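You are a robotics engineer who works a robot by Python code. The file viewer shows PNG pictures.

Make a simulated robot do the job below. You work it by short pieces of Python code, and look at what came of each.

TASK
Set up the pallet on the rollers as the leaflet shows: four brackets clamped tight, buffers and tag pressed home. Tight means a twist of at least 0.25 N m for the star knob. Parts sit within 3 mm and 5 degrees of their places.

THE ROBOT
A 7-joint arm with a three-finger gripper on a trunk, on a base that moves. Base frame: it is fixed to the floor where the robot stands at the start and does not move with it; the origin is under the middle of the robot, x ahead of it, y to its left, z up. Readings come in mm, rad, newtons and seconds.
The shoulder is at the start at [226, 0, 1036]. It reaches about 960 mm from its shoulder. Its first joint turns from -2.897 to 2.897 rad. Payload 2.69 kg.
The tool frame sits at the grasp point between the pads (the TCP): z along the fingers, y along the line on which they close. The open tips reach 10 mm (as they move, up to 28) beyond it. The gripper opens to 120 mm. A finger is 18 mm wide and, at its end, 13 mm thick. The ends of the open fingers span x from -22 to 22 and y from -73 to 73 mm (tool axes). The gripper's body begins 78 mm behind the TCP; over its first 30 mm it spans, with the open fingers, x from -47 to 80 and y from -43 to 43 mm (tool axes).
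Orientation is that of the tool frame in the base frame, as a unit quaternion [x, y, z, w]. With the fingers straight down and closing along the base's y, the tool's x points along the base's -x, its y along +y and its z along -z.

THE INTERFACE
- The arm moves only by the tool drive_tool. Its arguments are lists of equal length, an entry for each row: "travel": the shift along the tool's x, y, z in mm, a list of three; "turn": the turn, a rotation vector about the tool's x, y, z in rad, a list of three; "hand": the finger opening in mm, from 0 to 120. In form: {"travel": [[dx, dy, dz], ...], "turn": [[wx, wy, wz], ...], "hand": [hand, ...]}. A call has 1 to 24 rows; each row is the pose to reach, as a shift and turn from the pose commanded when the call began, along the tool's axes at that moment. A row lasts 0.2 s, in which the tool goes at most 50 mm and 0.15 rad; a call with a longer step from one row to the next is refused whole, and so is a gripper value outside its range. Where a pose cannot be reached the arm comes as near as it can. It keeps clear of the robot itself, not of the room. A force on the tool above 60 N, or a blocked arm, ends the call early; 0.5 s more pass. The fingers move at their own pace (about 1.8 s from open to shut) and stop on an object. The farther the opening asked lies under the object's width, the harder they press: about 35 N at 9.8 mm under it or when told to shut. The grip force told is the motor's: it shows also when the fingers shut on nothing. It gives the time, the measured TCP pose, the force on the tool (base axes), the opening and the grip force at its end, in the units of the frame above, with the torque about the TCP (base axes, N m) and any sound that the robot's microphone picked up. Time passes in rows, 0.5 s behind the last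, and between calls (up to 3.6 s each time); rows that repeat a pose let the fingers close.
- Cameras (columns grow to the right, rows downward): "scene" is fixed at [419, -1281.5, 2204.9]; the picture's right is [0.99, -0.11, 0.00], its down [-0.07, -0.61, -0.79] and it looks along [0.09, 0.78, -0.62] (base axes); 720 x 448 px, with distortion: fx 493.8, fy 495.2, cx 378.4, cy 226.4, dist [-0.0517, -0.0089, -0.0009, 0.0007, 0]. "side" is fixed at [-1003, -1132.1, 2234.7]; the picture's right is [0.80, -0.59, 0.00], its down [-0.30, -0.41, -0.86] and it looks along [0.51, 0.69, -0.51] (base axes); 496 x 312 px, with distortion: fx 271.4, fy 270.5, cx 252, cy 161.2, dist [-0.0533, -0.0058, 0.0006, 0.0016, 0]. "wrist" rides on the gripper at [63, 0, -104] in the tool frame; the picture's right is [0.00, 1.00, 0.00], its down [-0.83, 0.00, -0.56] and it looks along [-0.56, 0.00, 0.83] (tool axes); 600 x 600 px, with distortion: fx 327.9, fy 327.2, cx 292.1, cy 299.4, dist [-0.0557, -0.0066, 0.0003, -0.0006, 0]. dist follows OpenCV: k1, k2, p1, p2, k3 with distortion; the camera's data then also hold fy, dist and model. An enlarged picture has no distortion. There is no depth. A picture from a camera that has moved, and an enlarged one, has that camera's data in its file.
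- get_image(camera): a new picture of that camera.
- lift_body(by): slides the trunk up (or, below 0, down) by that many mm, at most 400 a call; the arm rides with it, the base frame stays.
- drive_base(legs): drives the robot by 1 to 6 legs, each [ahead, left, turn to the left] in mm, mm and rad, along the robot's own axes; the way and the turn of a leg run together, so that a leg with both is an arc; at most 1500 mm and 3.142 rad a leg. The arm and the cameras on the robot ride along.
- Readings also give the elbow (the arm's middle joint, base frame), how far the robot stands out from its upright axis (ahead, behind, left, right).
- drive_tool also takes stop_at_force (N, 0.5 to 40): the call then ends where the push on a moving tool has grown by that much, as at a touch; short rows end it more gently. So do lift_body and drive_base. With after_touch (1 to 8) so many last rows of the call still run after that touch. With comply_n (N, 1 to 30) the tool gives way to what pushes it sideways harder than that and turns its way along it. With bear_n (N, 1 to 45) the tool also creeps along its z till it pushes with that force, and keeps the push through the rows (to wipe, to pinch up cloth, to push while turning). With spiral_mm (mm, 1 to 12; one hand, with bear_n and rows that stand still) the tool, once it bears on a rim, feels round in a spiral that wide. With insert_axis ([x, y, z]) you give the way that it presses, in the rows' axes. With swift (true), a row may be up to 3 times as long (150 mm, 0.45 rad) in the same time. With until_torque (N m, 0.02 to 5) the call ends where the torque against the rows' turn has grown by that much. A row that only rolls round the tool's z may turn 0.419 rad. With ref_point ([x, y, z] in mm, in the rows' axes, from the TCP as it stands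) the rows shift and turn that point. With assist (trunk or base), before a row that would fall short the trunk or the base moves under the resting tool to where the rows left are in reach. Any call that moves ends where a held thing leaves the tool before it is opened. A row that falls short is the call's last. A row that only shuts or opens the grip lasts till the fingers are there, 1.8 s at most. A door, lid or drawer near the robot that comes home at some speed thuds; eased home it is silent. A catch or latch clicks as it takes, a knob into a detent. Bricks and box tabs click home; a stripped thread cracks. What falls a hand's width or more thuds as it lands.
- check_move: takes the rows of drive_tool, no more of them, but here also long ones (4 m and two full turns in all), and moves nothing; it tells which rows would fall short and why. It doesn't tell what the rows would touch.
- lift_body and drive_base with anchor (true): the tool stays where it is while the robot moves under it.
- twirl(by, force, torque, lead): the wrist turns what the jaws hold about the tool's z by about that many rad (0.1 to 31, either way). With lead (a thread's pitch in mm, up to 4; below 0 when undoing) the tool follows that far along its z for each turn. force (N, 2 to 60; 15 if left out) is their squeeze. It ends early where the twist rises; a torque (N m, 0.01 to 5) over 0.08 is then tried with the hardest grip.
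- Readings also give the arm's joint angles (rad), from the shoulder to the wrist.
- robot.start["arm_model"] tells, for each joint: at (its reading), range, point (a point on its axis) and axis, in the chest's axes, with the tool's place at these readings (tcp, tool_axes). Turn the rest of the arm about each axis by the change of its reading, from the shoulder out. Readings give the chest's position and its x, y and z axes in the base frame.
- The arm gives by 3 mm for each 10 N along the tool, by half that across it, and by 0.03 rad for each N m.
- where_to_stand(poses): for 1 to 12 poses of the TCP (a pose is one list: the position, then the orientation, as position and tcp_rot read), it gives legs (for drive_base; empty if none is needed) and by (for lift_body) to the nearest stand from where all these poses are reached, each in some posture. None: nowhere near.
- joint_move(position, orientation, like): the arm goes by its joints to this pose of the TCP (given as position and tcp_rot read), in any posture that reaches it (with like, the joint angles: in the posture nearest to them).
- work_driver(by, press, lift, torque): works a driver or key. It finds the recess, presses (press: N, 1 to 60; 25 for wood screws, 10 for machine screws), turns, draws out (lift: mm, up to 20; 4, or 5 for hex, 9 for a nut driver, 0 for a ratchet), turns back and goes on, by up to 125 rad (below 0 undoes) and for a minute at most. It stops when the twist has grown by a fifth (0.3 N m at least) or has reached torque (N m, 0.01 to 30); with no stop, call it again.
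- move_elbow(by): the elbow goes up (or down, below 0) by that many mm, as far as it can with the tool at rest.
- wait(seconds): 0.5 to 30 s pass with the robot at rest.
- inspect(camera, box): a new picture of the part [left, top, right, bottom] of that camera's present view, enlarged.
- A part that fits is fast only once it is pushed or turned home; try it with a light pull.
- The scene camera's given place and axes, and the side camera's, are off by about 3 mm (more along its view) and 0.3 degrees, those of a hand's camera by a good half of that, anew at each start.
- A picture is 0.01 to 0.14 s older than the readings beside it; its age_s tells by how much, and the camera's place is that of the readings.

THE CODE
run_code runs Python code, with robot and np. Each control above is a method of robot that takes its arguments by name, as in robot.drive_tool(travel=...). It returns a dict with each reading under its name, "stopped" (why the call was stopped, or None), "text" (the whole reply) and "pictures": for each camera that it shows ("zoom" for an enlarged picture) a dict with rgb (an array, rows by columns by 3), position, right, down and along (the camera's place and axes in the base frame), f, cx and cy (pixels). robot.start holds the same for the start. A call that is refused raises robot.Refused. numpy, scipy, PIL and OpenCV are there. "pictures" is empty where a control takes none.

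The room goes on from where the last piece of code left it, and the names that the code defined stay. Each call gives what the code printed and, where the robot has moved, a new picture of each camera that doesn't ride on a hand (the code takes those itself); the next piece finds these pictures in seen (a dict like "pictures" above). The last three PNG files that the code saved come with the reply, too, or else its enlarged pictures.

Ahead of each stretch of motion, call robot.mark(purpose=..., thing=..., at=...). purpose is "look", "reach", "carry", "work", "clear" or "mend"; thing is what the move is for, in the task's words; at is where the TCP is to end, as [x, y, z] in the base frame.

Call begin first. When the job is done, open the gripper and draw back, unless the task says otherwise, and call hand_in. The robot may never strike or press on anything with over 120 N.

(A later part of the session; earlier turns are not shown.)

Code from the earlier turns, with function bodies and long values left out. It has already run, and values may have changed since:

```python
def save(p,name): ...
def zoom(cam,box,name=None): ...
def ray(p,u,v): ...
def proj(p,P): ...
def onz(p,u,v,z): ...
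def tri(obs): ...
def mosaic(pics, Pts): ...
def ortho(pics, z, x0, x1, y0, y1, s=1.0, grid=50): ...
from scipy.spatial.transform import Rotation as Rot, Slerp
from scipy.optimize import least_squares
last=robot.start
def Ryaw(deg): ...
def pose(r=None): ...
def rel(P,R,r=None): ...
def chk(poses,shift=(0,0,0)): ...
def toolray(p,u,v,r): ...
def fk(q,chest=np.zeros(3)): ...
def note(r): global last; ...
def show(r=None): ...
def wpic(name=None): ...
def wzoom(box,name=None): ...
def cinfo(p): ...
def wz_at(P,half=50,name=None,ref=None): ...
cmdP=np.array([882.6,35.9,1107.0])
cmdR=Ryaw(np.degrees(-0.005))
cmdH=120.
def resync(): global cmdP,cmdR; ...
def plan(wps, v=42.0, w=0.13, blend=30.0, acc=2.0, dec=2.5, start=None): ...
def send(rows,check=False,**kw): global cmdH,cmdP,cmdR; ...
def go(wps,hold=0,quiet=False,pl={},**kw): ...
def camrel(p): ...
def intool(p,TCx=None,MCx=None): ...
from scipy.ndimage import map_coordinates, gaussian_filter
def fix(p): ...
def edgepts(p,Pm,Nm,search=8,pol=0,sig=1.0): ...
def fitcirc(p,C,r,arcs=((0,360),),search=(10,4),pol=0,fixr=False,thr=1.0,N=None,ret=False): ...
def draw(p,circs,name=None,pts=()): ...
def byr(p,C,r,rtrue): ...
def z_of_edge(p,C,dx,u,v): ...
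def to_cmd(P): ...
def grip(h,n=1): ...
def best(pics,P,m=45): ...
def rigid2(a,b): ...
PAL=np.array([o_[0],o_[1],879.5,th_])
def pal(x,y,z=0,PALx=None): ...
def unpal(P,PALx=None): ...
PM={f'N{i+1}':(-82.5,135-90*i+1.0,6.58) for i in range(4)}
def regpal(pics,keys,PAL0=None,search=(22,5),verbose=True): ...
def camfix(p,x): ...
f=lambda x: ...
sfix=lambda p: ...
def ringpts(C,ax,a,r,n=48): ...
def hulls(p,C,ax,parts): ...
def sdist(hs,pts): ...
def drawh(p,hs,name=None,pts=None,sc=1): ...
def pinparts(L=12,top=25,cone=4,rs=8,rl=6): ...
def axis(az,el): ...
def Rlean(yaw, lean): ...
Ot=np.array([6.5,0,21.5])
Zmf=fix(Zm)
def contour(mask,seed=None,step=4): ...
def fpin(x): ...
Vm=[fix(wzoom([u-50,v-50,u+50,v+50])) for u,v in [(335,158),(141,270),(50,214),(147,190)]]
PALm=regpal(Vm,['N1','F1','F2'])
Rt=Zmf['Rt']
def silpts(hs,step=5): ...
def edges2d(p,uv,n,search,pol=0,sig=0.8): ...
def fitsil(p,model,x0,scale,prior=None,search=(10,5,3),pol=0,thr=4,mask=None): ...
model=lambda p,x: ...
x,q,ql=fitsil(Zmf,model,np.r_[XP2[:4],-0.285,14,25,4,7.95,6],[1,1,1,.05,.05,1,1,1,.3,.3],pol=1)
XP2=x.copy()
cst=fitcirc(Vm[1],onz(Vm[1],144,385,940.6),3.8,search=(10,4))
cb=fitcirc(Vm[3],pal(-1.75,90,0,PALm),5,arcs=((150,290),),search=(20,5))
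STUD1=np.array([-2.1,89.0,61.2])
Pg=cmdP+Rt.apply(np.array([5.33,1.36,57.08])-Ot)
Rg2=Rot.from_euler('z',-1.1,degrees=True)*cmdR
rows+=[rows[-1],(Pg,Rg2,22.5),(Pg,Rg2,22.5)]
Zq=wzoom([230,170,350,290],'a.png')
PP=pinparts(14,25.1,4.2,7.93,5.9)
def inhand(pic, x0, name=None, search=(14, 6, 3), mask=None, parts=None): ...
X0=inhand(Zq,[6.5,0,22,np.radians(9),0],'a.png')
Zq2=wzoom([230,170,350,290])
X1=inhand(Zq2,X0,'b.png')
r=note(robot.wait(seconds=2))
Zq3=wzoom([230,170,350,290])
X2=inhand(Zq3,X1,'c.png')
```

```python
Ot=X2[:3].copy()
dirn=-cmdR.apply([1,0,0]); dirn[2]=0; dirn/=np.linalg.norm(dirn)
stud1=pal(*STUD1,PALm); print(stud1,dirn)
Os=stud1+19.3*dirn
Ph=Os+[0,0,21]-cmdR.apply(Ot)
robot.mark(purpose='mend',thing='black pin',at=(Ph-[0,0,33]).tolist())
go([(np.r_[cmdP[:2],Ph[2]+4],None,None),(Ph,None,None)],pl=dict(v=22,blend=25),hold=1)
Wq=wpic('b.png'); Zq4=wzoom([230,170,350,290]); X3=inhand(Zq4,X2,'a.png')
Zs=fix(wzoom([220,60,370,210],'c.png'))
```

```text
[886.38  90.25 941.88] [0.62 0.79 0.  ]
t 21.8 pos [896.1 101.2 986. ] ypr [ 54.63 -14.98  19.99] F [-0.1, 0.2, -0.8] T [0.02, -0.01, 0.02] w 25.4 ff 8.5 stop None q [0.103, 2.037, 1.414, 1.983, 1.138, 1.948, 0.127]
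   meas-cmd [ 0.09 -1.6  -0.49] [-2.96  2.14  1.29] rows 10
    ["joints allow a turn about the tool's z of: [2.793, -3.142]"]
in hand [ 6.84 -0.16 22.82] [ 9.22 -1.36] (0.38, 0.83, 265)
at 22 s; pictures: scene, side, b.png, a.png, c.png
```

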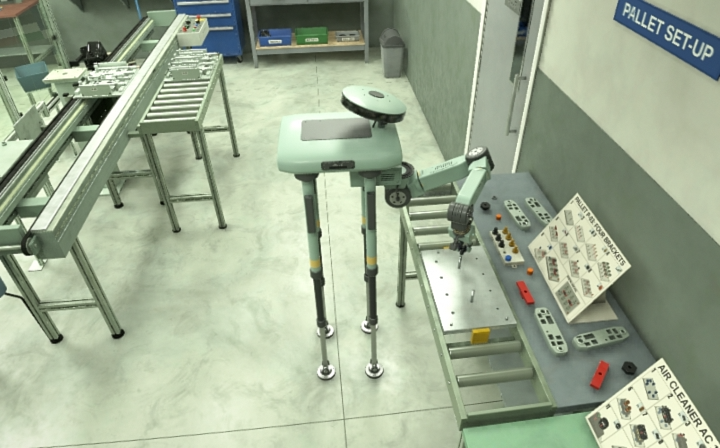

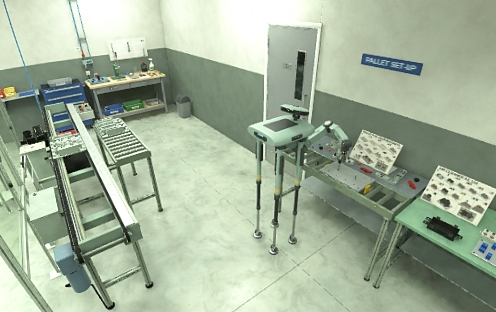

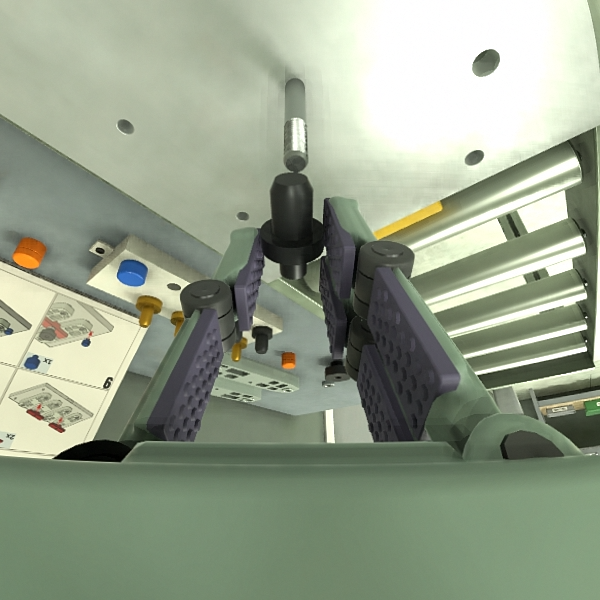

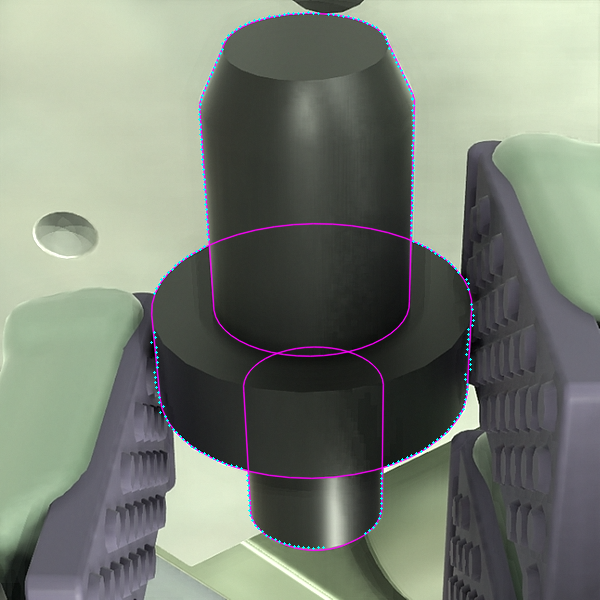

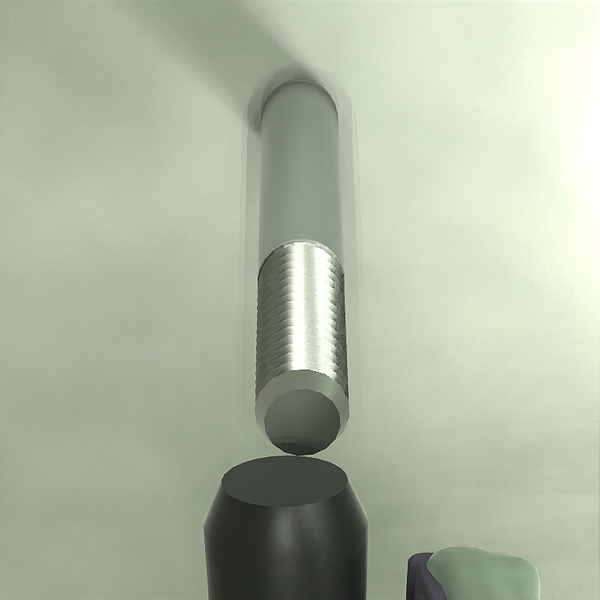

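```python
def look(keys,PAL0=None,verbose=True,extra=()):
    W=wpic(); Wf=fix(W); Q=PAL if PAL0 is None else PAL0; pics=[]; ks=[]
    for k in keys:
        u,v=proj(Wf,pal(*PM[k][:2],0,Q))
        if 15<u<585 and 15<v<440:
            u=np.clip(u,50,550); v=np.clip(v,50,550); pics.append(fix(wzoom([u-50,v-50,u+50,v+50]))); ks.append(k)
    return regpal(pics,ks,Q,verbose=verbose)
PALs=look(['N1','T','F1','F2'],PALm)
st=pal(*STUD1,PALs)
c=fitcirc(Zs,st,3.97,search=(10,4)); print(st,c); draw(Zs,[c],'a.png',[st])
for z in (939.5,940.5,941.5): print(z,unpal(onz(Zs,*proj(Zs,c[0]),z),PALs))
Onow=pose()[0]+Zs['Rt'].apply(X3[:3]); lat=np.cross([0,0,1],dirn)
print('O',Onow,'along',(Onow-st)@dirn,'side',(Onow-st)@lat,'up',Onow[2]-st[2], 'axis',Zs['Rt'].apply([np.cos(X3[3]),np.sin(X3[4]),-np.sin(X3[3])]))
```

```text
N1 [804.26 132.82 880.68] 6.67 0.92
   T [822.66 184.6  880.68] 5.54 0.81
   F1 [967.8  134.63 880.68] 4.37 0.89
   F2 [970.36  45.54 880.68] 4.43 0.87
  pallet [889.96  -0.37 879.27] 1.4653032433893938 res [-0.5  -2.16 -0.42  2.25  0.16  1.26  0.78 -0.81]
[885.59  88.54 940.47] (array([885.43,  89.15, 940.47]), np.float64(3.959192593357562), np.float64(1.0))
939.5 [-1.8  90.16 60.23]
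940.5 [-2.25 89.6  61.23]
941.5 [-2.7  89.03 62.23]
O [898.33 103.65 962.41] along 19.75217284141541 side -0.7026565412875382 up 21.93984435724701 axis [-0.58 -0.77 -0.27]
at 22 s; pictures: a.png
```

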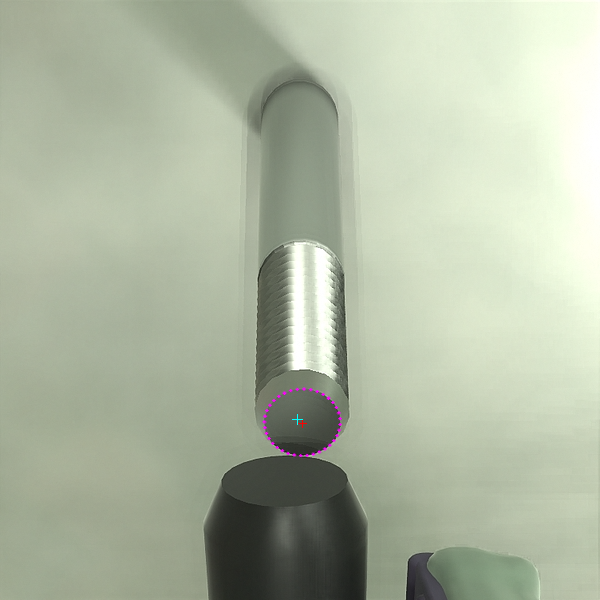

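```python
robot.mark(purpose='mend',thing='black pin',at=(cmdP+[0,0,-29]).tolist())
P1=cmdP+1.4*lat+[0,0,-6]
go([(P1,None,None),(P1+[0,0,-21],None,None)],pl=dict(v=3.5,blend=2,acc=1,dec=1),hold=1,stop_at_force=15)
Wq=wpic('b.png'); Zq5=wzoom([230,170,350,290],'a.png')
SP2=zoom('scene',[420,215,500,275],'c.png')
```

```text
t 24.1 pos [896.6 102.6 959.9] ypr [ 54.6  -14.98  19.73] F [0.6, 0.7, 0.2] T [-0.03, 0.04, 0.03] w 25.4 ff 8.7 stop None q [0.108, 1.993, 1.452, 2.023, 1.183, 1.92, 0.096]
   meas-cmd [ 1.7  -1.06  0.41] [-7.33  2.18  0.7 ] rows 10
    ["joints allow a turn about the tool's z of: [2.793, -3.142]"]
at 24 s; pictures: scene, side, b.png, a.png, c.png
```

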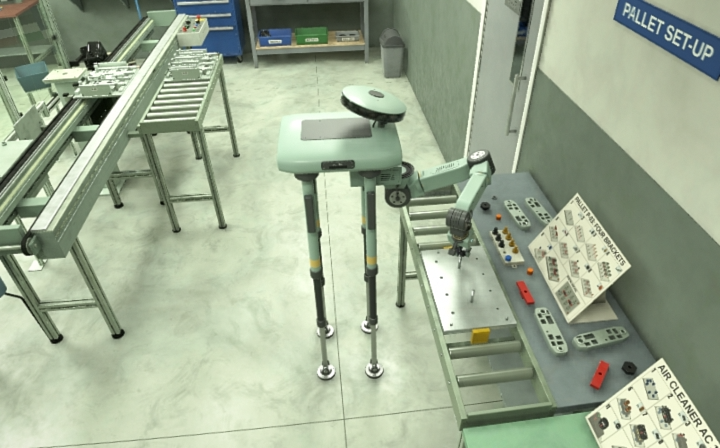

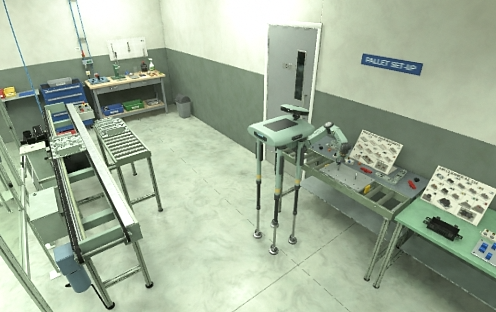

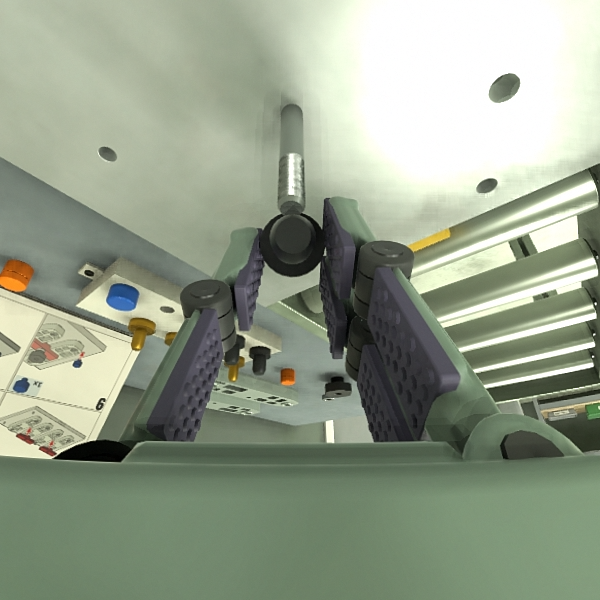

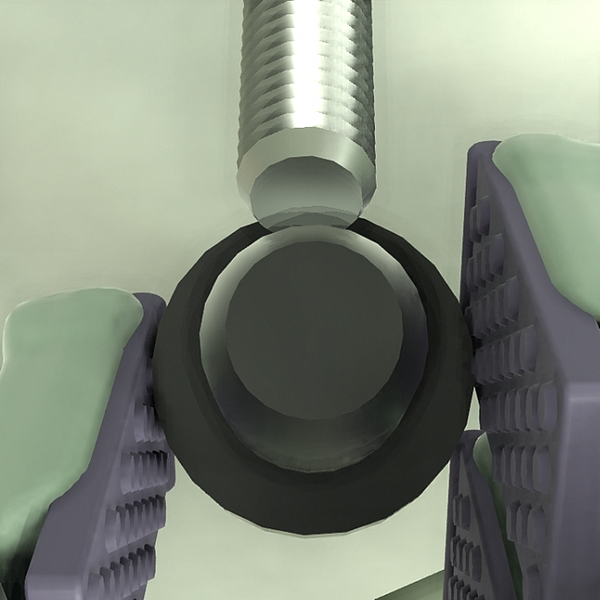

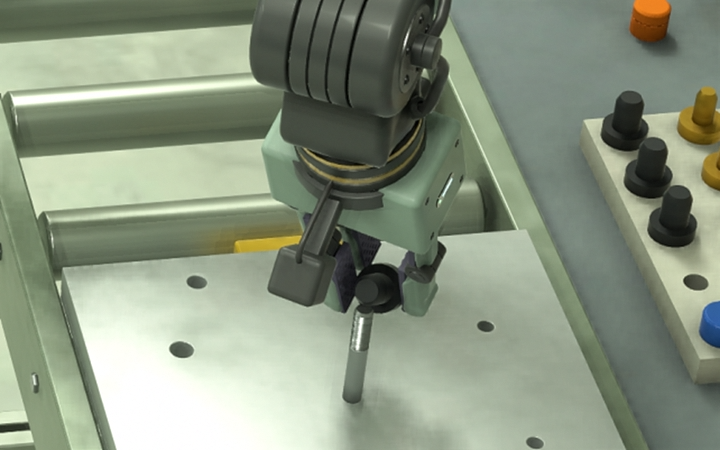

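```python
axh=lambda x:np.array([np.cos(x[3])*np.cos(x[4]),np.sin(x[4]),-np.sin(x[3])*np.cos(x[4])])
def fitrings(p,x0,rings,axf=axh,scale=(1,1,1,.05,.05),search=(14,6,3),name=None,thr=1.0,prior=None):
    # rings: (a, r, mask(uv) or None); each is fitted on its own edges
    x=np.array(x0,float); sc=np.array(scale,float)
    for s_ in search:
        qs=[]
        for a,r_,mk in rings:
            h=hulls(p,x[:3],axf(x),[[(a,r_)]]); uv,n=silpts(h); q,m=edges2d(p,uv,n,s_); ok=m>thr
            if mk is not None: ok&=mk(uv,n)
            qs.append(q[ok])
        x1=x.copy()
        def f(y):
            z=x1+y*sc
            return np.concatenate([sdist(hulls(p,z[:3],axf(z),[[(a,r_)]]),q) for (a,r_,mk),q in zip(rings,qs) if len(q)]+[prior(z) if prior else []])
        jac=lambda y:np.stack([(f(y+0.02*e)-f(y-0.02*e))/0.04 for e in np.eye(len(y))],1)
        s=least_squares(f,np.zeros(len(x)),jac=jac,loss='soft_l1' if s_>4 else 'cauchy',f_scale=0.7); x=x1+s.x*sc
    if name: drawh(p,[hulls(p,x[:3],axf(x),[[(a,r_)]])[0] for a,r_,mk in rings],name,np.vstack(qs))
    return x,(round(float(np.median(np.abs(s.fun))),2),round(float(np.mean(np.abs(s.fun)<1)),2),len(s.fun))
pt=intool(Zq5)
for sw in (55,60,65): 
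    x=np.array([6.8,-.2,22.8,np.radians(sw),0]); print(sw,proj(pt,x[:3]+25.1*axh(x)),proj(pt,x[:3]+4*axh(x)))
X4,ql=fitrings(pt,[6.8,-.2,22.8,np.radians(60),0],[(4,12.95,lambda uv,n:n[:,1]>-0.85),(25.1,5.95,None)],name='a.png'); print(X4[:3],np.degrees(X4[3:]),ql)
```

```text
55 [313.06 267.25] [311.73 334.29]
60 [313.   299.98] [311.72 338.65]
65 [312.92 333.04] [311.71 343.06]
[ 5.83  0.05 22.37] [57.99 -0.55] (1.3, 0.4, 172)
at 24 s; pictures: a.png
```

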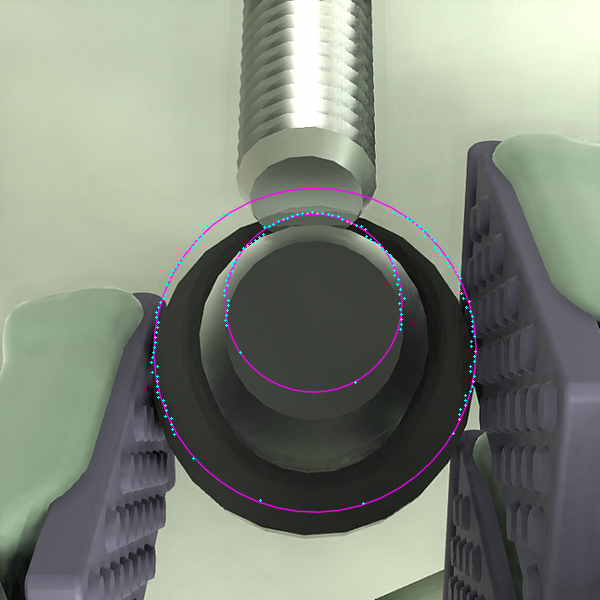

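```python
def seed(pt,x0,pts):
    f=lambda x:np.r_[np.concatenate([proj(pt,x[:3]+a*axh(x))-uv for a,uv in pts]),(x[2]-x0[2])*20]
    return least_squares(f,x0,x_scale=[1,1,1,.05,.05]).x
x0=seed(pt,np.array([5,0,22.4,1.0,0]),[(25.1,(314,330)),(4,(314,373))])
X4,ql=fitrings(pt,x0,[(4,12.95,lambda uv,n:n[:,1]>-0.85),(25.1,5.95,None)],name='a.png',search=(4,3)); print(X4[:3],np.degrees(X4[3:]),ql)
Rt=fix(Zq5)['Rt']; Onow=pose()[0]+Rt.apply(X4[:3]); print(Onow,Rt.apply(axh(X4)))
Zf5=fix(Zq5); c=fitcirc(Zf5,onz(Zf5,306,193,940.5),3.97,arcs=((130,330),),search=(8,4)); print(c)
print('along',(Onow-c[0])@dirn,'side',(Onow-c[0])@lat,'up',Onow[2]-c[0][2])
```

```text
[ 4.43 -0.09 21.15] [58.07 -0.13] (0.45, 0.92, 282)
[899.71 106.26 938.84] [-0.52 -0.66  0.55]
(array([887.13,  89.26, 940.5 ]), np.float64(4.007933748192842), np.float64(0.96))
along 21.143815987724984 side 0.585631698306344 up -1.6646431834100213
at 24 s; pictures: a.png
```

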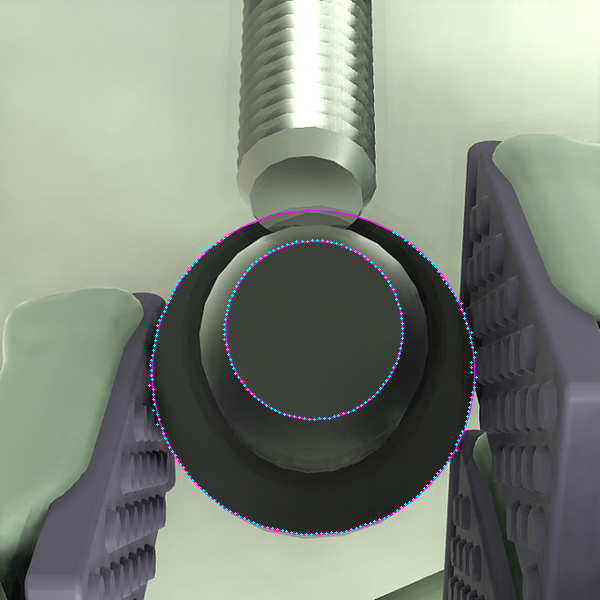

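```python
robot.mark(purpose='mend',thing='black pin',at=(cmdP+[0,0,-13]).tolist())
go([(cmdP-2.5*dirn-0.5*lat+[0,0,-13],None,None)],pl=dict(v=3,acc=1,dec=1),hold=1,stop_at_force=15)
Zq6=wzoom([230,180,350,300],'a.png')
SP2=zoom('scene',[420,215,500,275],'c.png')
```

```text
t 25.7 pos [894.   99.4 946.1] ypr [ 54.65 -15.13  19.94] F [1.0, 0.6, -0.4] T [0.02, 0.02, -0.01] w 25.4 ff 8.4 stop None q [0.122, 1.977, 1.478, 2.03, 1.204, 1.902, 0.084]
   meas-cmd [ 0.25 -1.99 -0.39] [-3.86 -0.47  0.71] rows 7
    ["joints allow a turn about the tool's z of: [2.967, -3.142]"]
at 26 s; pictures: scene, side, a.png, c.png
```

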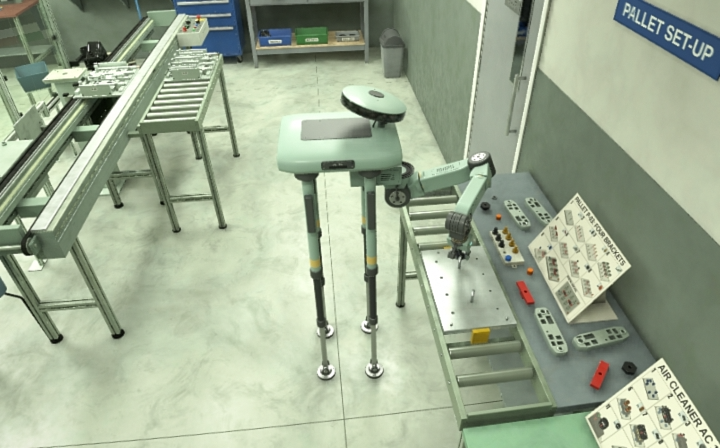

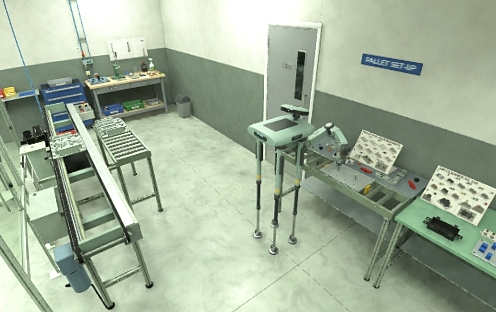

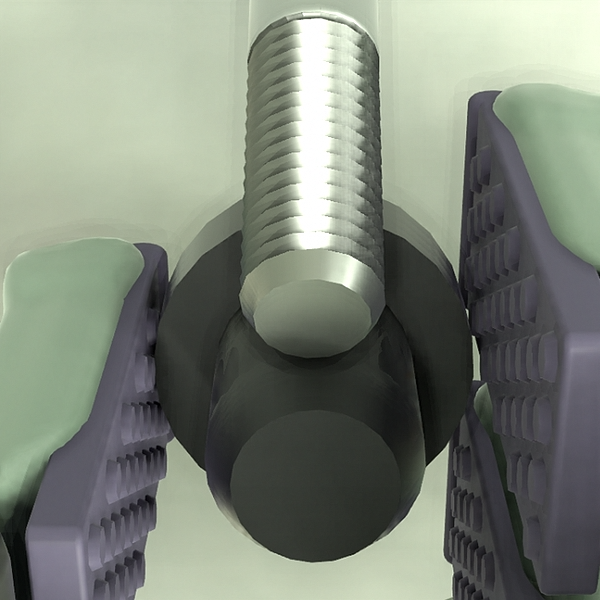

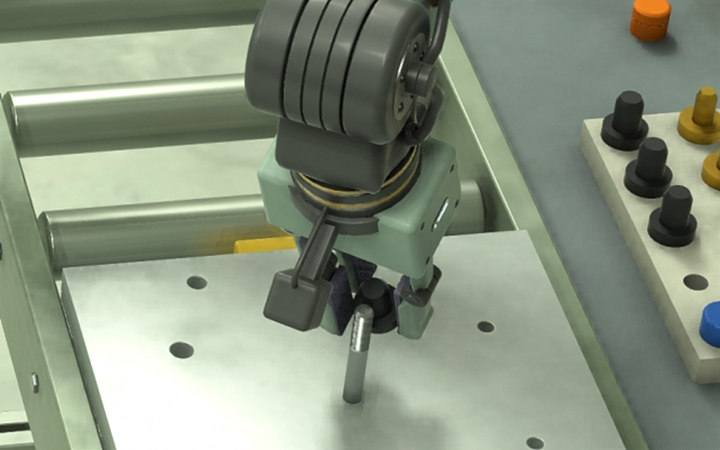

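```python
pt=intool(Zq6)
x0=seed(pt,np.array([3,0,20.5,1.5,0]),[(25.1,(315,486)),(4,(314,362))])
X5,ql=fitrings(pt,x0,[(4,12.95,lambda uv,n:(np.abs(uv[:,0]-314)>85)&(uv[:,1]<455)),(25.1,5.95,None)],name='a.png',search=(6,3)); print(X5[:3],np.degrees(X5[3:]),ql)
```

```text
[ 2.61 -0.06 21.04] [87.07  0.1 ] (0.32, 0.81, 205)
at 26 s; pictures: a.png
```

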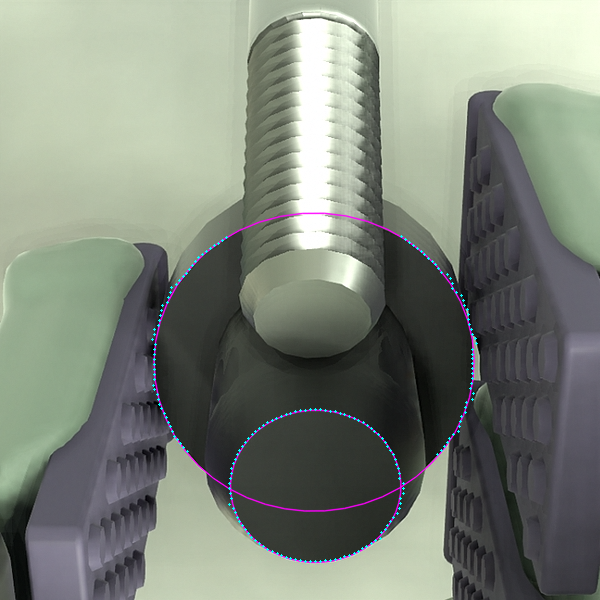

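```python
Rv=Rlean(52,-2.9); print(Rv.apply(axh(X5)))
hN1=pal(*PM['N1'][:2],0,PALs)
Ph=hN1+12*dirn+[0,0,38]-Rv.apply(X5[:3])
robot.mark(purpose='carry',thing='black pin',at=(Ph-12*dirn-[0,0,32]).tolist())
go([(cmdP+14*dirn+[0,0,6],None,None),(cmdP+20*dirn+[-10,10,36],Rlean(52,15),None),(Ph+[15,5,30],Rv,None),(Ph,Rv,None)],pl=dict(v=20,w=0.08,blend=[12,25,20]),hold=1)
Wq=wpic('b.png'); Zq7=wzoom([230,180,350,300]); pt=intool(Zq7)
X6,ql=fitrings(pt,X5,[(4,12.95,lambda uv,n:(uv[:,1]<455)),(25.1,5.95,None)],name='a.png',search=(8,3)); print(X6[:3],np.degrees(X6[3:]),ql)
PALh=look(['N1','T','F1','F2','N2'],PALs)
```

```text
[-0.  0.  1.]
t 28.2 pos [815.  142.4 938.6] ypr [52.24  1.76 -2.39] F [-0.8, 0.0, -1.3] T [0.01, -0.01, 0.01] w 25.4 ff 7.9 stop None q [-0.182, 1.803, 1.197, 2.395, 1.145, 1.593, -0.047]
   meas-cmd [ 1.37 -3.44  0.45] [-1.79 -0.27  3.66] rows 12
    ["joints allow a turn about the tool's z of: [3.142, -3.142]"]
[ 2.56 -0.06 21.1 ] [87.03  0.1 ] (0.36, 0.84, 238)
   N1 [804.06 132.62 879.27] 6.46 0.79
   T [822.01 185.26 879.27] 6.23 0.48
   F1 [968.77 134.86 879.27] 4.4 0.93
   N2 [806.47  42.23 879.27] 6.48 0.7
  pallet [890.13  -1.31 879.48] 1.5677290061575626 res [-0.49 -2.59 -1.45  2.01  1.44  1.09]
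at 28 s; pictures: scene, side, b.png, a.png
```

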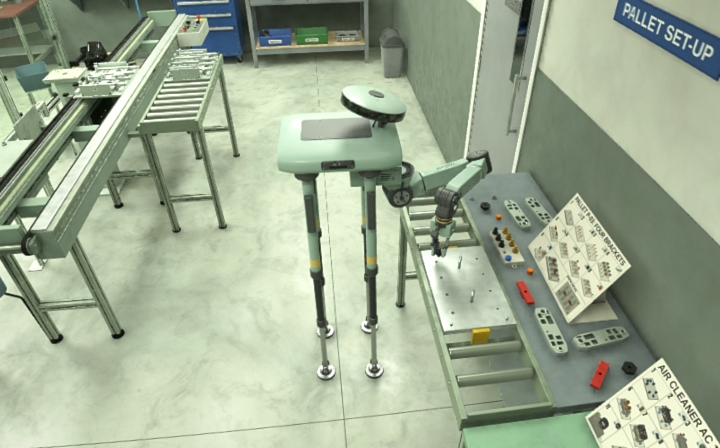

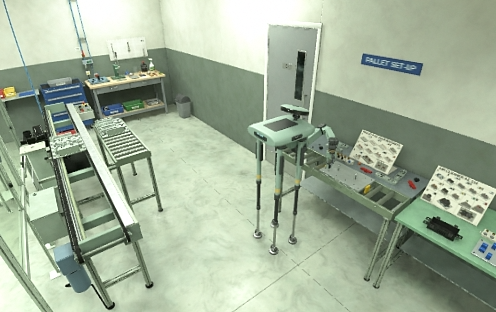

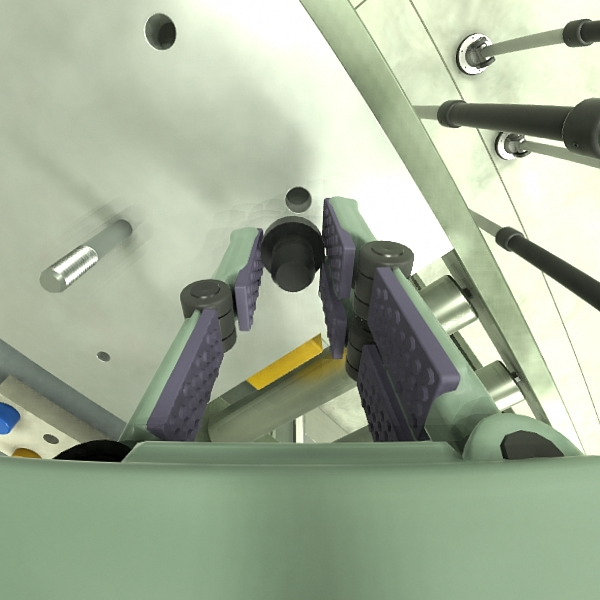

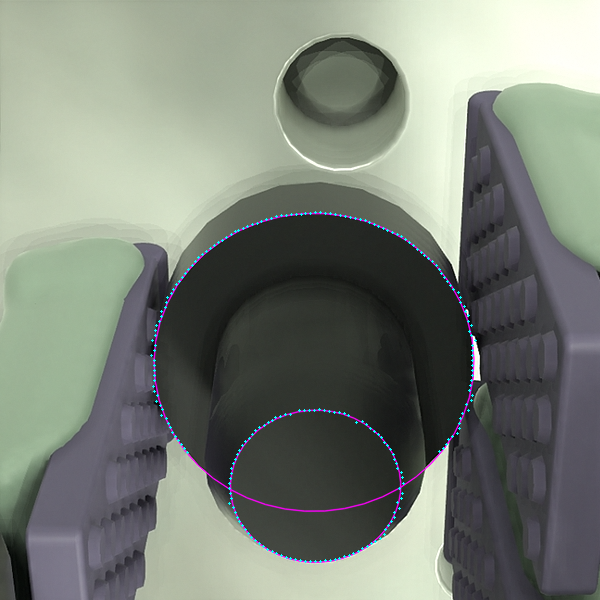

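```python
Zf=fix(Zq7); Rt=Zf['Rt']; ax_=Rt.apply(axh(X6)); tip=pose()[0]+Rt.apply(X6[:3])-18*ax_
c=fitcirc(Zf,pal(*PM['N1'][:2],0,PALh),6.5,search=(12,4)); hole=c[0]; print(c,tip,ax_)
dl=hole-tip; print(dl)
Pa=cmdP+dl
robot.mark(purpose='carry',thing='black pin',at=(Pa-[0,0,6]).tolist())
rows=plan([(Pa+[0,0,8],None,None),(Pa+[0,0,2],None,None)],v=6,blend=5,acc=1,dec=1.5)+[(Pa+[0,0,z],cmdR,cmdH) for z in (0,-2,-4,-6,-6)]
r=send(rows,stop_at_force=5); show(); print(r.get('mean force'))
Zq8=wzoom([230,180,350,300]); pt=intool(Zq8)
X7,ql=fitrings(pt,X6,[(4,12.95,lambda uv,n:(uv[:,1]<455)),(25.1,5.95,None)],name='a.png',search=(8,3)); print(X7[:3],np.degrees(X7[3:]),ql)
SP2=zoom('scene',[405,225,485,275],'c.png')
```

```text
(array([804.  , 132.58, 879.48]), np.float64(6.448986809783755), np.float64(0.91)) [812.92 139.33 899.66] [-0.  0.  1.]
[ -8.92  -6.75 -20.18]
t 30.4 pos [805.1 138.3 912.8] ypr [52.24  1.66 -2.34] F [-0.1, -0.6, -0.7] T [-0.05, -0.01, -0.03] w 25.4 ff 8.6 stop None q [-0.152, 1.791, 1.271, 2.423, 1.21, 1.545, -0.086]
None
[ 2.55 -0.08 21.14] [87.04  0.11] (0.34, 0.91, 238)
at 30 s; pictures: scene, side, a.png, c.png
```

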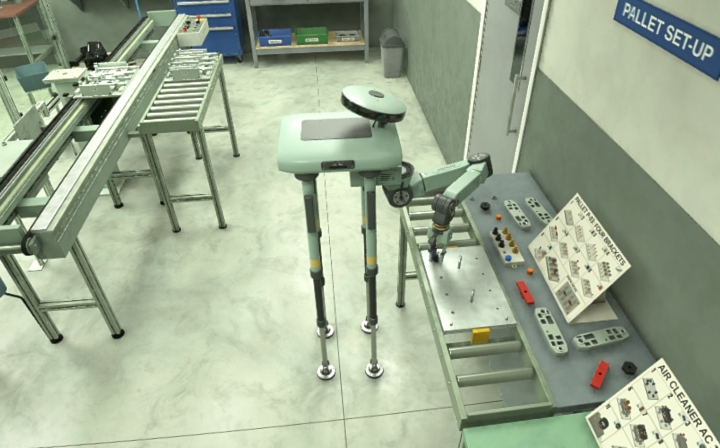

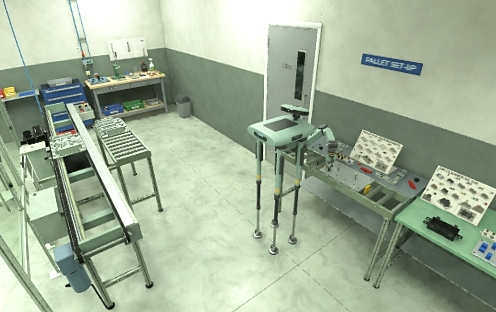

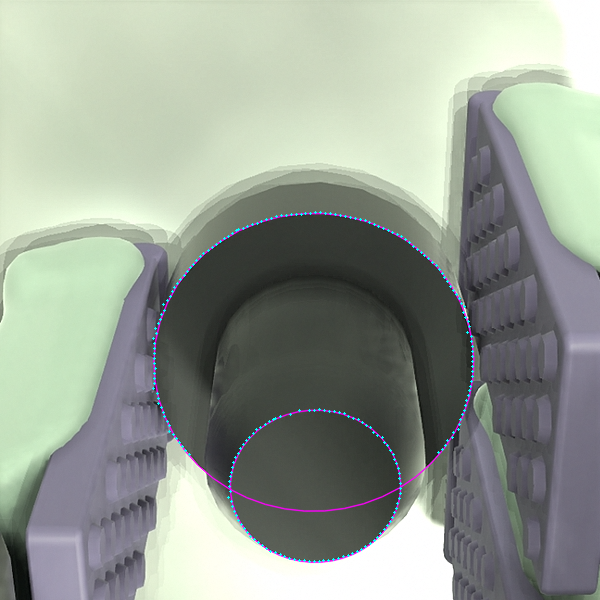

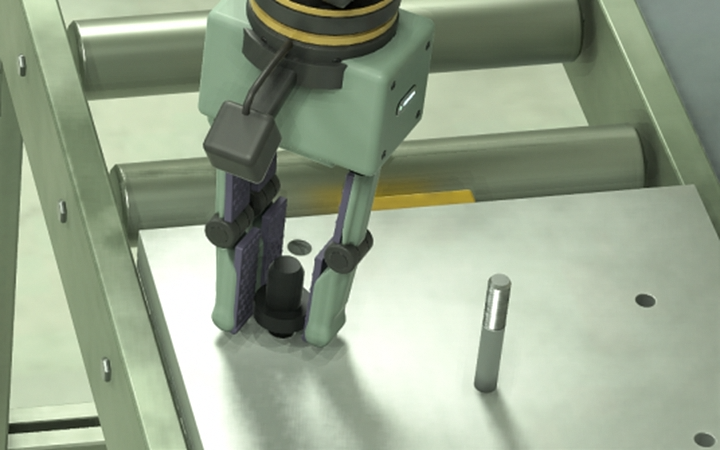

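```python
robot.mark(purpose='clear',thing='black pin',at=cmdP.tolist())
grip(33); print(last['text'].split('\n')[-1])
Zq9=wzoom([230,170,350,290],'b.png'); pt=intool(Zq9)
x0=X7.copy(); x0[2]+=8
X8,ql=fitrings(pt,x0,[(4,12.95,lambda uv,n:(n[:,1]<0.6)),(25.1,5.95,None)],name='a.png',search=(14,6,3)); print(X8[:3],np.degrees(X8[3:]),ql)
print('collar centre z (cmd frame)',cmdP+fix(Zq9)['Rt'].apply(X8[:3]))
SP2=zoom('scene',[405,225,485,275],'c.png')
```

```text
t 31.0 pos [805.7 136.9 912.9] ypr [52.24  1.66 -2.34] F [-0.4, -0.2, 0.7] T [0.02, 0.0, 0.0] w 32.6 ff 0.1 stop None q [-0.15, 1.791, 1.272, 2.426, 1.211, 1.543, -0.087]
chest axes: [[1.0, -0.0061, 0.0], [0.0061, 1.0, 0.0], [0.0, 0.0, 1.0]]
[ 2.38 -0.96 28.76] [86.85 -0.34] (0.27, 0.96, 224)
collar centre z (cmd frame) [803.17 135.33 883.38]
at 31 s; pictures: scene, side, b.png, a.png, c.png
```

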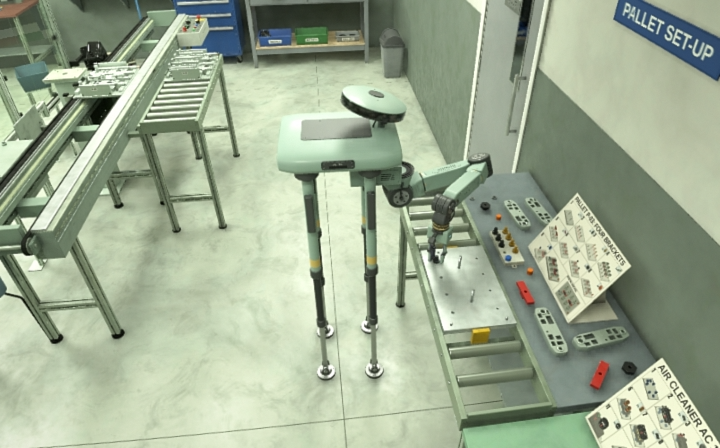

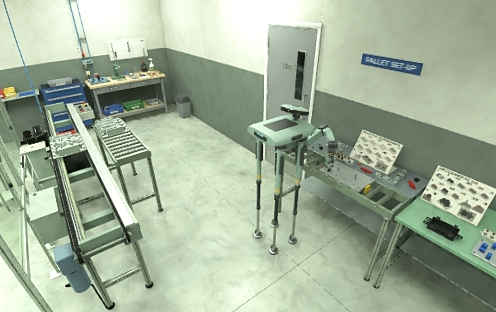

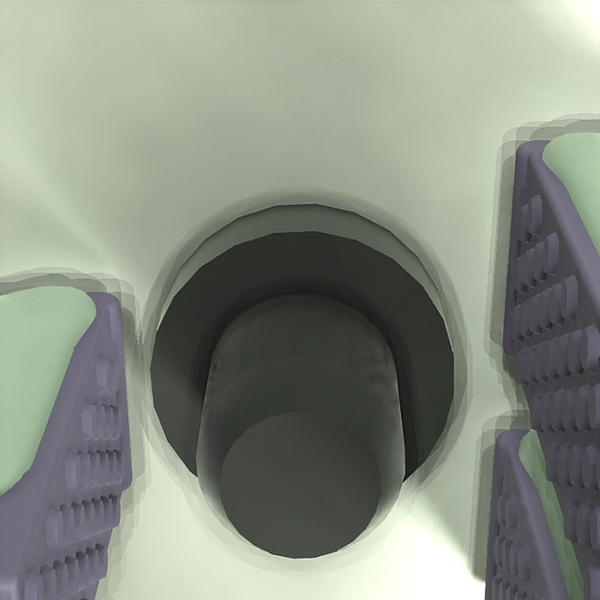

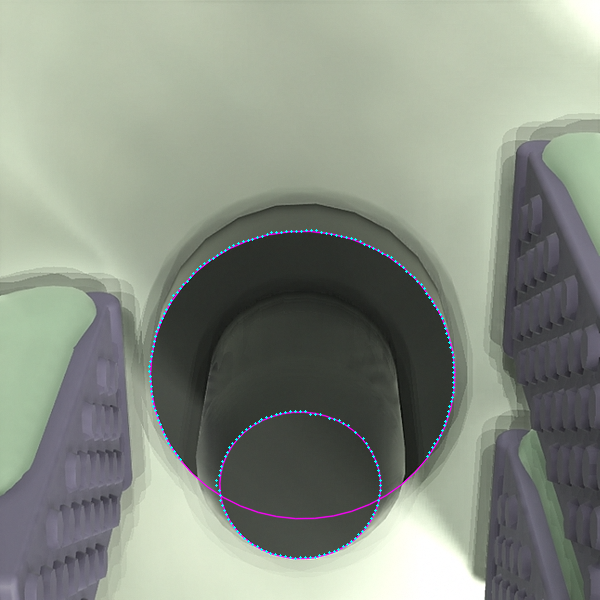

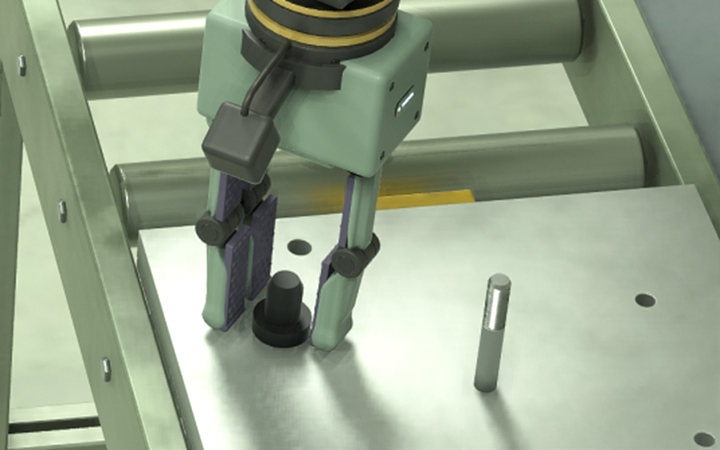

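```python
def wpic(name=None):
    p=robot.get_image(camera='wrist')['pictures']['wrist']; p['tcp']=(cmdP.copy(),cmdR); p['read']=pose()
    if name: save(p,name)
    return p
def wzoom(box,name=None):
    p=robot.inspect(camera='wrist',box=[int(round(b)) for b in box])['pictures']['zoom']; p['tcp']=(cmdP.copy(),cmdR); p['read']=pose()
    if name: save(p,name)
    return p
PAL=np.array([889.5,1.6,879.4,np.radians(1.52)])
RK=lambda row,i:np.array([1093.6,164.8,884.0])+42*i*np.array([-0.0272,1,0])+42*row*np.array([1,0.0272,0])
g=RK(0,1)+[0,0,31.2]
robot.mark(purpose='reach',thing='black pin',at=g.tolist())
R_=Ryaw(0)
rows=plan([(cmdP+[0,0,62],None,33),(g+[0,0,66],R_,27),(g,R_,27)],blend=[28,36],dec=3.5); rows+=[rows[-1],(g,R_,10.5)]
r=send(rows); show(); print(r.get('mean force'),len(rows))
def pinhand(x0,rings,name=None,search=(12,5,3)):
    Zq=wzoom([232,180,352,300]); pt=intool(Zq)
    x,ql=fitrings(pt,x0,rings,name=name,search=search); print('in hand',x[:3],np.degrees(x[3:]),ql); return x,Zq
RB=[(4,12.95,lambda uv,n:(n[:,1]<-0.75)),(-4,12.95,lambda uv,n:(n[:,1]<-0.75)),(25.1,5.95,None)]
Xa,_=pinhand([0,0.4,35,np.pi/2,0],RB,'a.png')
robot.mark(purpose='carry',thing='black pin',at=pal(*PM['N2'][:2],38.5).tolist())
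go([(cmdP+[0,0,8],None,None)],pl=dict(v=8),hold=3)
Xb,_=pinhand(Xa,RB,'b.png')
```

```text
t 34.6 pos [1092.3  205.3  915.6] ypr [-0.   -0.11 -0.34] F [0.2, -1.2, -0.5] T [-0.02, 0.01, -0.01] w 14.9 ff 12.6 stop None q [-0.504, 1.745, 1.395, 1.902, 1.346, 1.672, 1.71]
[0.21, -0.69, -0.04] 15
in hand [ 0.21  0.32 35.62] [89.79  0.32] (0.25, 0.93, 175)
t 35.9 pos [1093.3  205.1  924. ] ypr [ 0.    0.   -0.34] F [0.2, 0.0, -0.2] T [-0.01, -0.02, 0.0] w 14.9 ff 12.5 stop None q [-0.503, 1.756, 1.381, 1.894, 1.333, 1.682, 1.712]
   meas-cmd [ 0.84 -1.7   0.8 ] [-6.  0.  0.] rows 6
    ['mean force: [0.17, -1.0, -0.9]', "joints allow a turn about the tool's z of: [1.222, -4.887]"]
in hand [ 0.26  0.28 35.66] [90.62  0.83] (0.26, 0.9, 177)
at 36 s; pictures: scene, side, a.png, b.png
```

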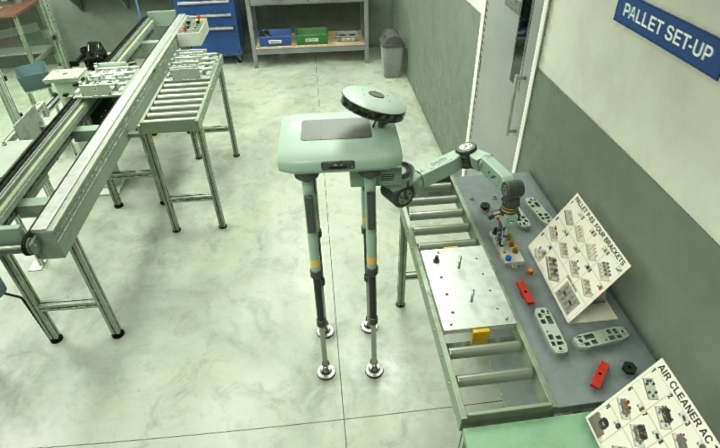

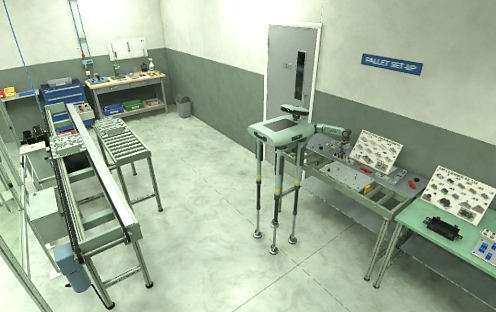

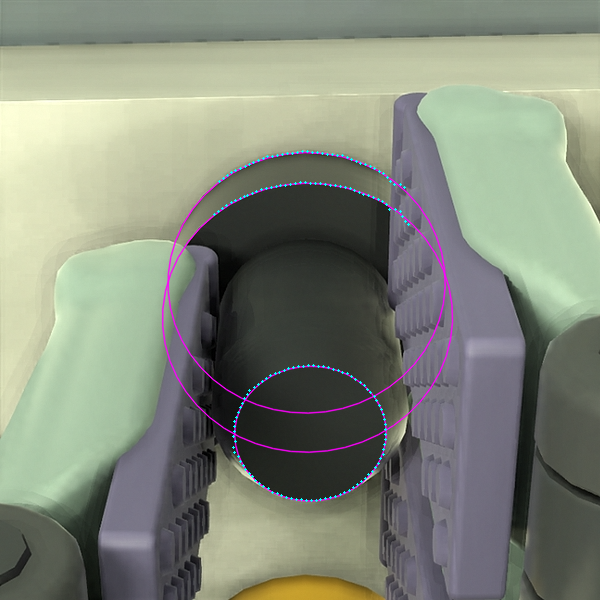

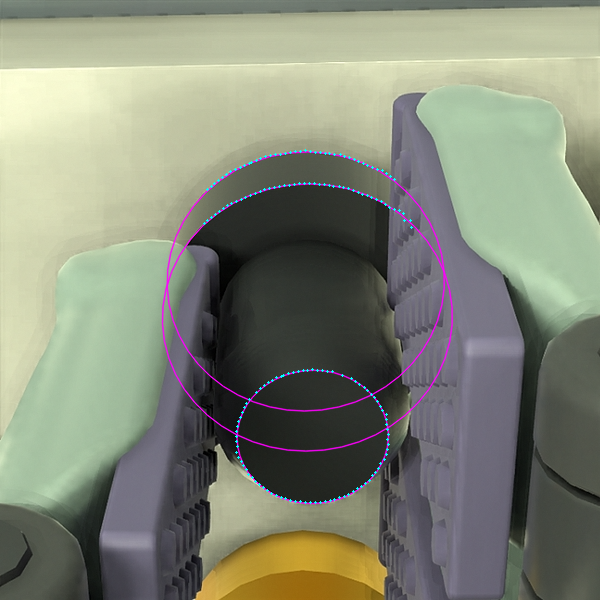

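```python
Xb2,_=pinhand(Xb,RB)
h=pal(*PM['N2'][:2]); Ph=h+[13,0,53.6+17]
robot.mark(purpose='carry',thing='black pin',at=(h+[0,0,39.6]).tolist())
go([(np.r_[cmdP[:2],957],None,None),((950,38,957),None,None),(Ph,None,None)],pl=dict(v=32,blend=[18,70],acc=2.5,dec=3),hold=1)
Xc,Zq=pinhand(Xb2,RB,'a.png'); Wq=wpic('b.png')
```

```text
in hand [ 0.26  0.28 35.65] [90.6   0.84] (0.27, 0.91, 178)
t 39.2 pos [818.7  44.1 949.1] ypr [-0.   -0.11 -0.34] F [0.0, -0.6, -1.2] T [-0.02, -0.02, -0.01] w 14.9 ff 12.5 stop None q [0.101, 1.885, 1.332, 2.087, 1.185, 1.611, 0.901]
   meas-cmd [-0.11 -1.3  -0.9 ] [-6. -2.  0.] rows 16
    ["joints allow a turn about the tool's z of: [2.094, -4.014]"]
in hand [ 0.24  0.28 35.65] [90.71  0.95] (0.25, 0.92, 174)
at 39 s; pictures: scene, side, a.png, b.png
```

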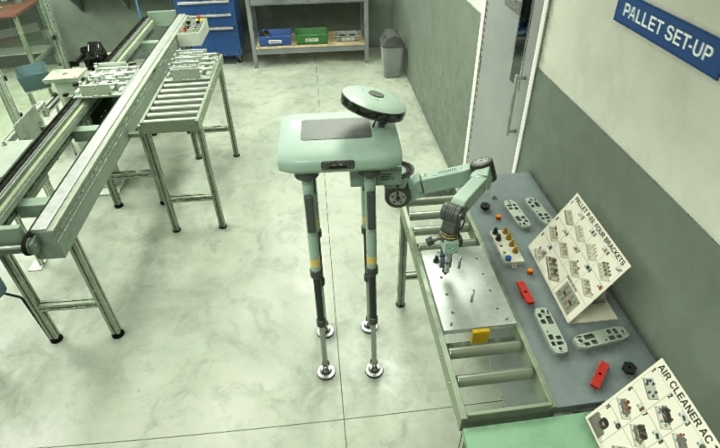

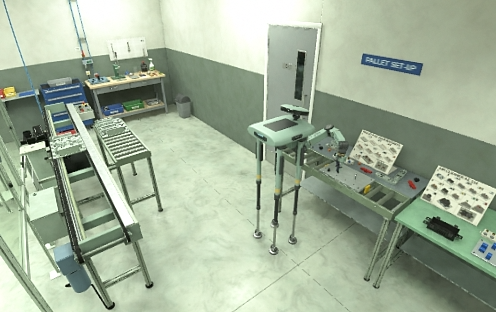

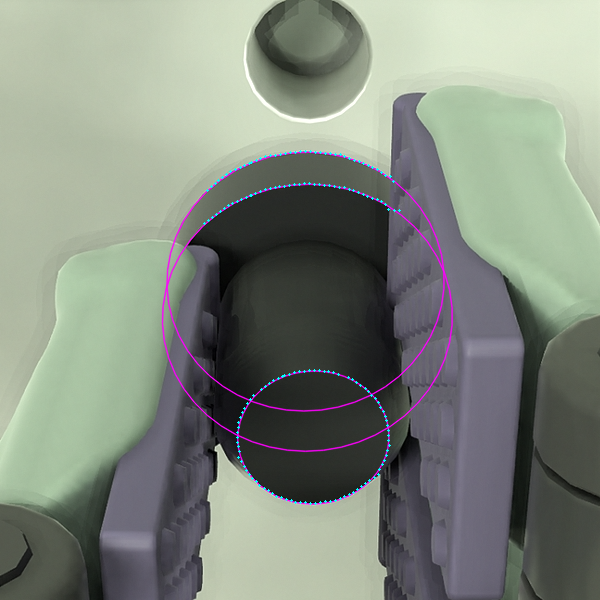

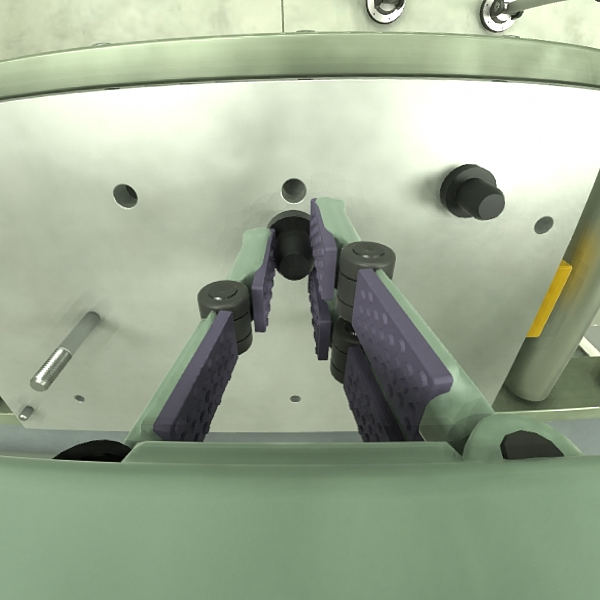

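```python
OBS=[]
def look6(keys,verbose=True,search=(22,5),minq=0.6):
    # true tool pose in the pallet-fixed world from the holes in view
    W=wpic(); Wf=fix(W); obs=[]
    for k in keys:
        m=PM[k]; P=pal(m[0],m[1],m[3] if len(m)>3 else 0); u,v=proj(Wf,P)
        if not(15<u<585 and 15<v<436): continue
        u=np.clip(u,50,550); v=np.clip(v,50,550); p=fix(wzoom([u-50,v-50,u+50,v+50]))
        try: c=fitcirc(p,P,m[2],search=search)
        except Exception as e: continue
        good=c[2]>minq and abs(c[1]-m[2])<0.35
        if verbose: print('  ',k,c[0]-P,round(c[1],2),c[2],'' if good else 'skip')
        if good: obs.append((k,p,proj(p,c[0]),P))
    T=cmdP.copy()
    def cf(p,x):
        q=dict(p); Rr=Rot.from_rotvec(x[3:]); q['position']=T+x[:3]+Rr.apply(np.array(p['position'])-T)
        for k in ('right','down','along'): q[k]=Rr.apply(p[k])
        q['Rt']=Rr*p['Rt']; return q
    f=lambda x:np.r_[np.concatenate([proj(cf(p,x),P)-uv for k,p,uv,P in obs])/0.8,x[:2]/1.5,x[2]/0.7,x[3:]/0.003]
    s=least_squares(f,np.zeros(6),x_scale=[1,1,1,.003,.003,.003]); x=s.x
    Rt=Rot.from_rotvec(x[3:])*Wf['Rt']
    print('  true-cmd',x[:3],'rot-read',x[3:]*1000,'rot-cmd',(Rt*cmdR.inv()).as_rotvec()*1000,'res',np.round(s.fun[:-6]*0.8,1))
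    OBS.append(dict(obs=[(k,{a:b for a,b in p.items() if a!='rgb'},uv,P) for k,p,uv,P in obs],cmd=(cmdP.copy(),cmdR),read=pose(),x=x))
    return T+x[:3],Rt,(lambda p:cf(fix(p),x))
def insert_pin(key,X,keys,depth=14.0,open_to=27):
    Pt,Rt,cf=look6(keys)
    ax_=Rt.apply(axh(X)); tip=Pt+Rt.apply(X[:3])-(4+depth)*ax_; col=Pt+Rt.apply(X[:3])-4*ax_
    hole=pal(*PM[key][:2]); d1=hole-tip; d2=hole-(tip+col)/2; d2[2]=d1[2]-depth
    print('  tip->hole',d1,'tilt',np.degrees(ax_[:2]))
    Pa=cmdP+d1; Pb=cmdP+d2
    rows=plan([(Pa+[0,0,7],None,None),(Pa+[0,0,1],None,None)],v=5,blend=5,acc=1,dec=1)+[(Pa+(Pb-Pa)*t,cmdR,cmdH) for t in (0.2,0.5,0.8,1.0)]+[(Pb-[0,0,0.6],cmdR,cmdH)]*2
    r=send(rows,stop_at_force=6); show(); print('  mean',r.get('mean force'),'short of seat',pose()[0][2]-Pb[2])
    return r
r=insert_pin('N2',Xc,['N2','N3','T','F2','F3'])
Xd,Zq=pinhand(Xc,RB,'a.png')
```

```text
N2 [ 0.14 -0.    0.  ] 6.43 0.96 
   N3 [-0.07 -0.16  0.  ] 6.43 0.8 
   T [ 0.08 -0.26  0.  ] 5.65 0.78 
   F2 [-0.65 -0.24  0.  ] 4.36 0.96 
   F3 [0.27 3.43 0.  ] 2.83 0.33 skip
  true-cmd [-0.28 -0.09 -0.04] rot-read [ 1.87 -3.57  1.29] rot-cmd [-7.1  -2.82  0.85] res [-0.2 -1.   0.3  0.5 -0.   0.4 -0.   0.2]
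  tip->hole [-12.4    0.5  -16.92] tilt [0.55 1.36]
t 41.8 pos [806.6  44.6 920.9] ypr [ 0.    0.   -0.34] F [-0.7, 0.5, 1.3] T [-0.02, -0.03, 0.01] w 14.9 ff 11.9 stop None q [0.124, 1.861, 1.389, 2.133, 1.234, 1.56, 0.855]
  mean None short of seat 1.8166293656805692
in hand [ 0.26  0.3  35.76] [91.29  0.89] (0.24, 0.97, 175)
at 42 s; pictures: scene, side, a.png
```

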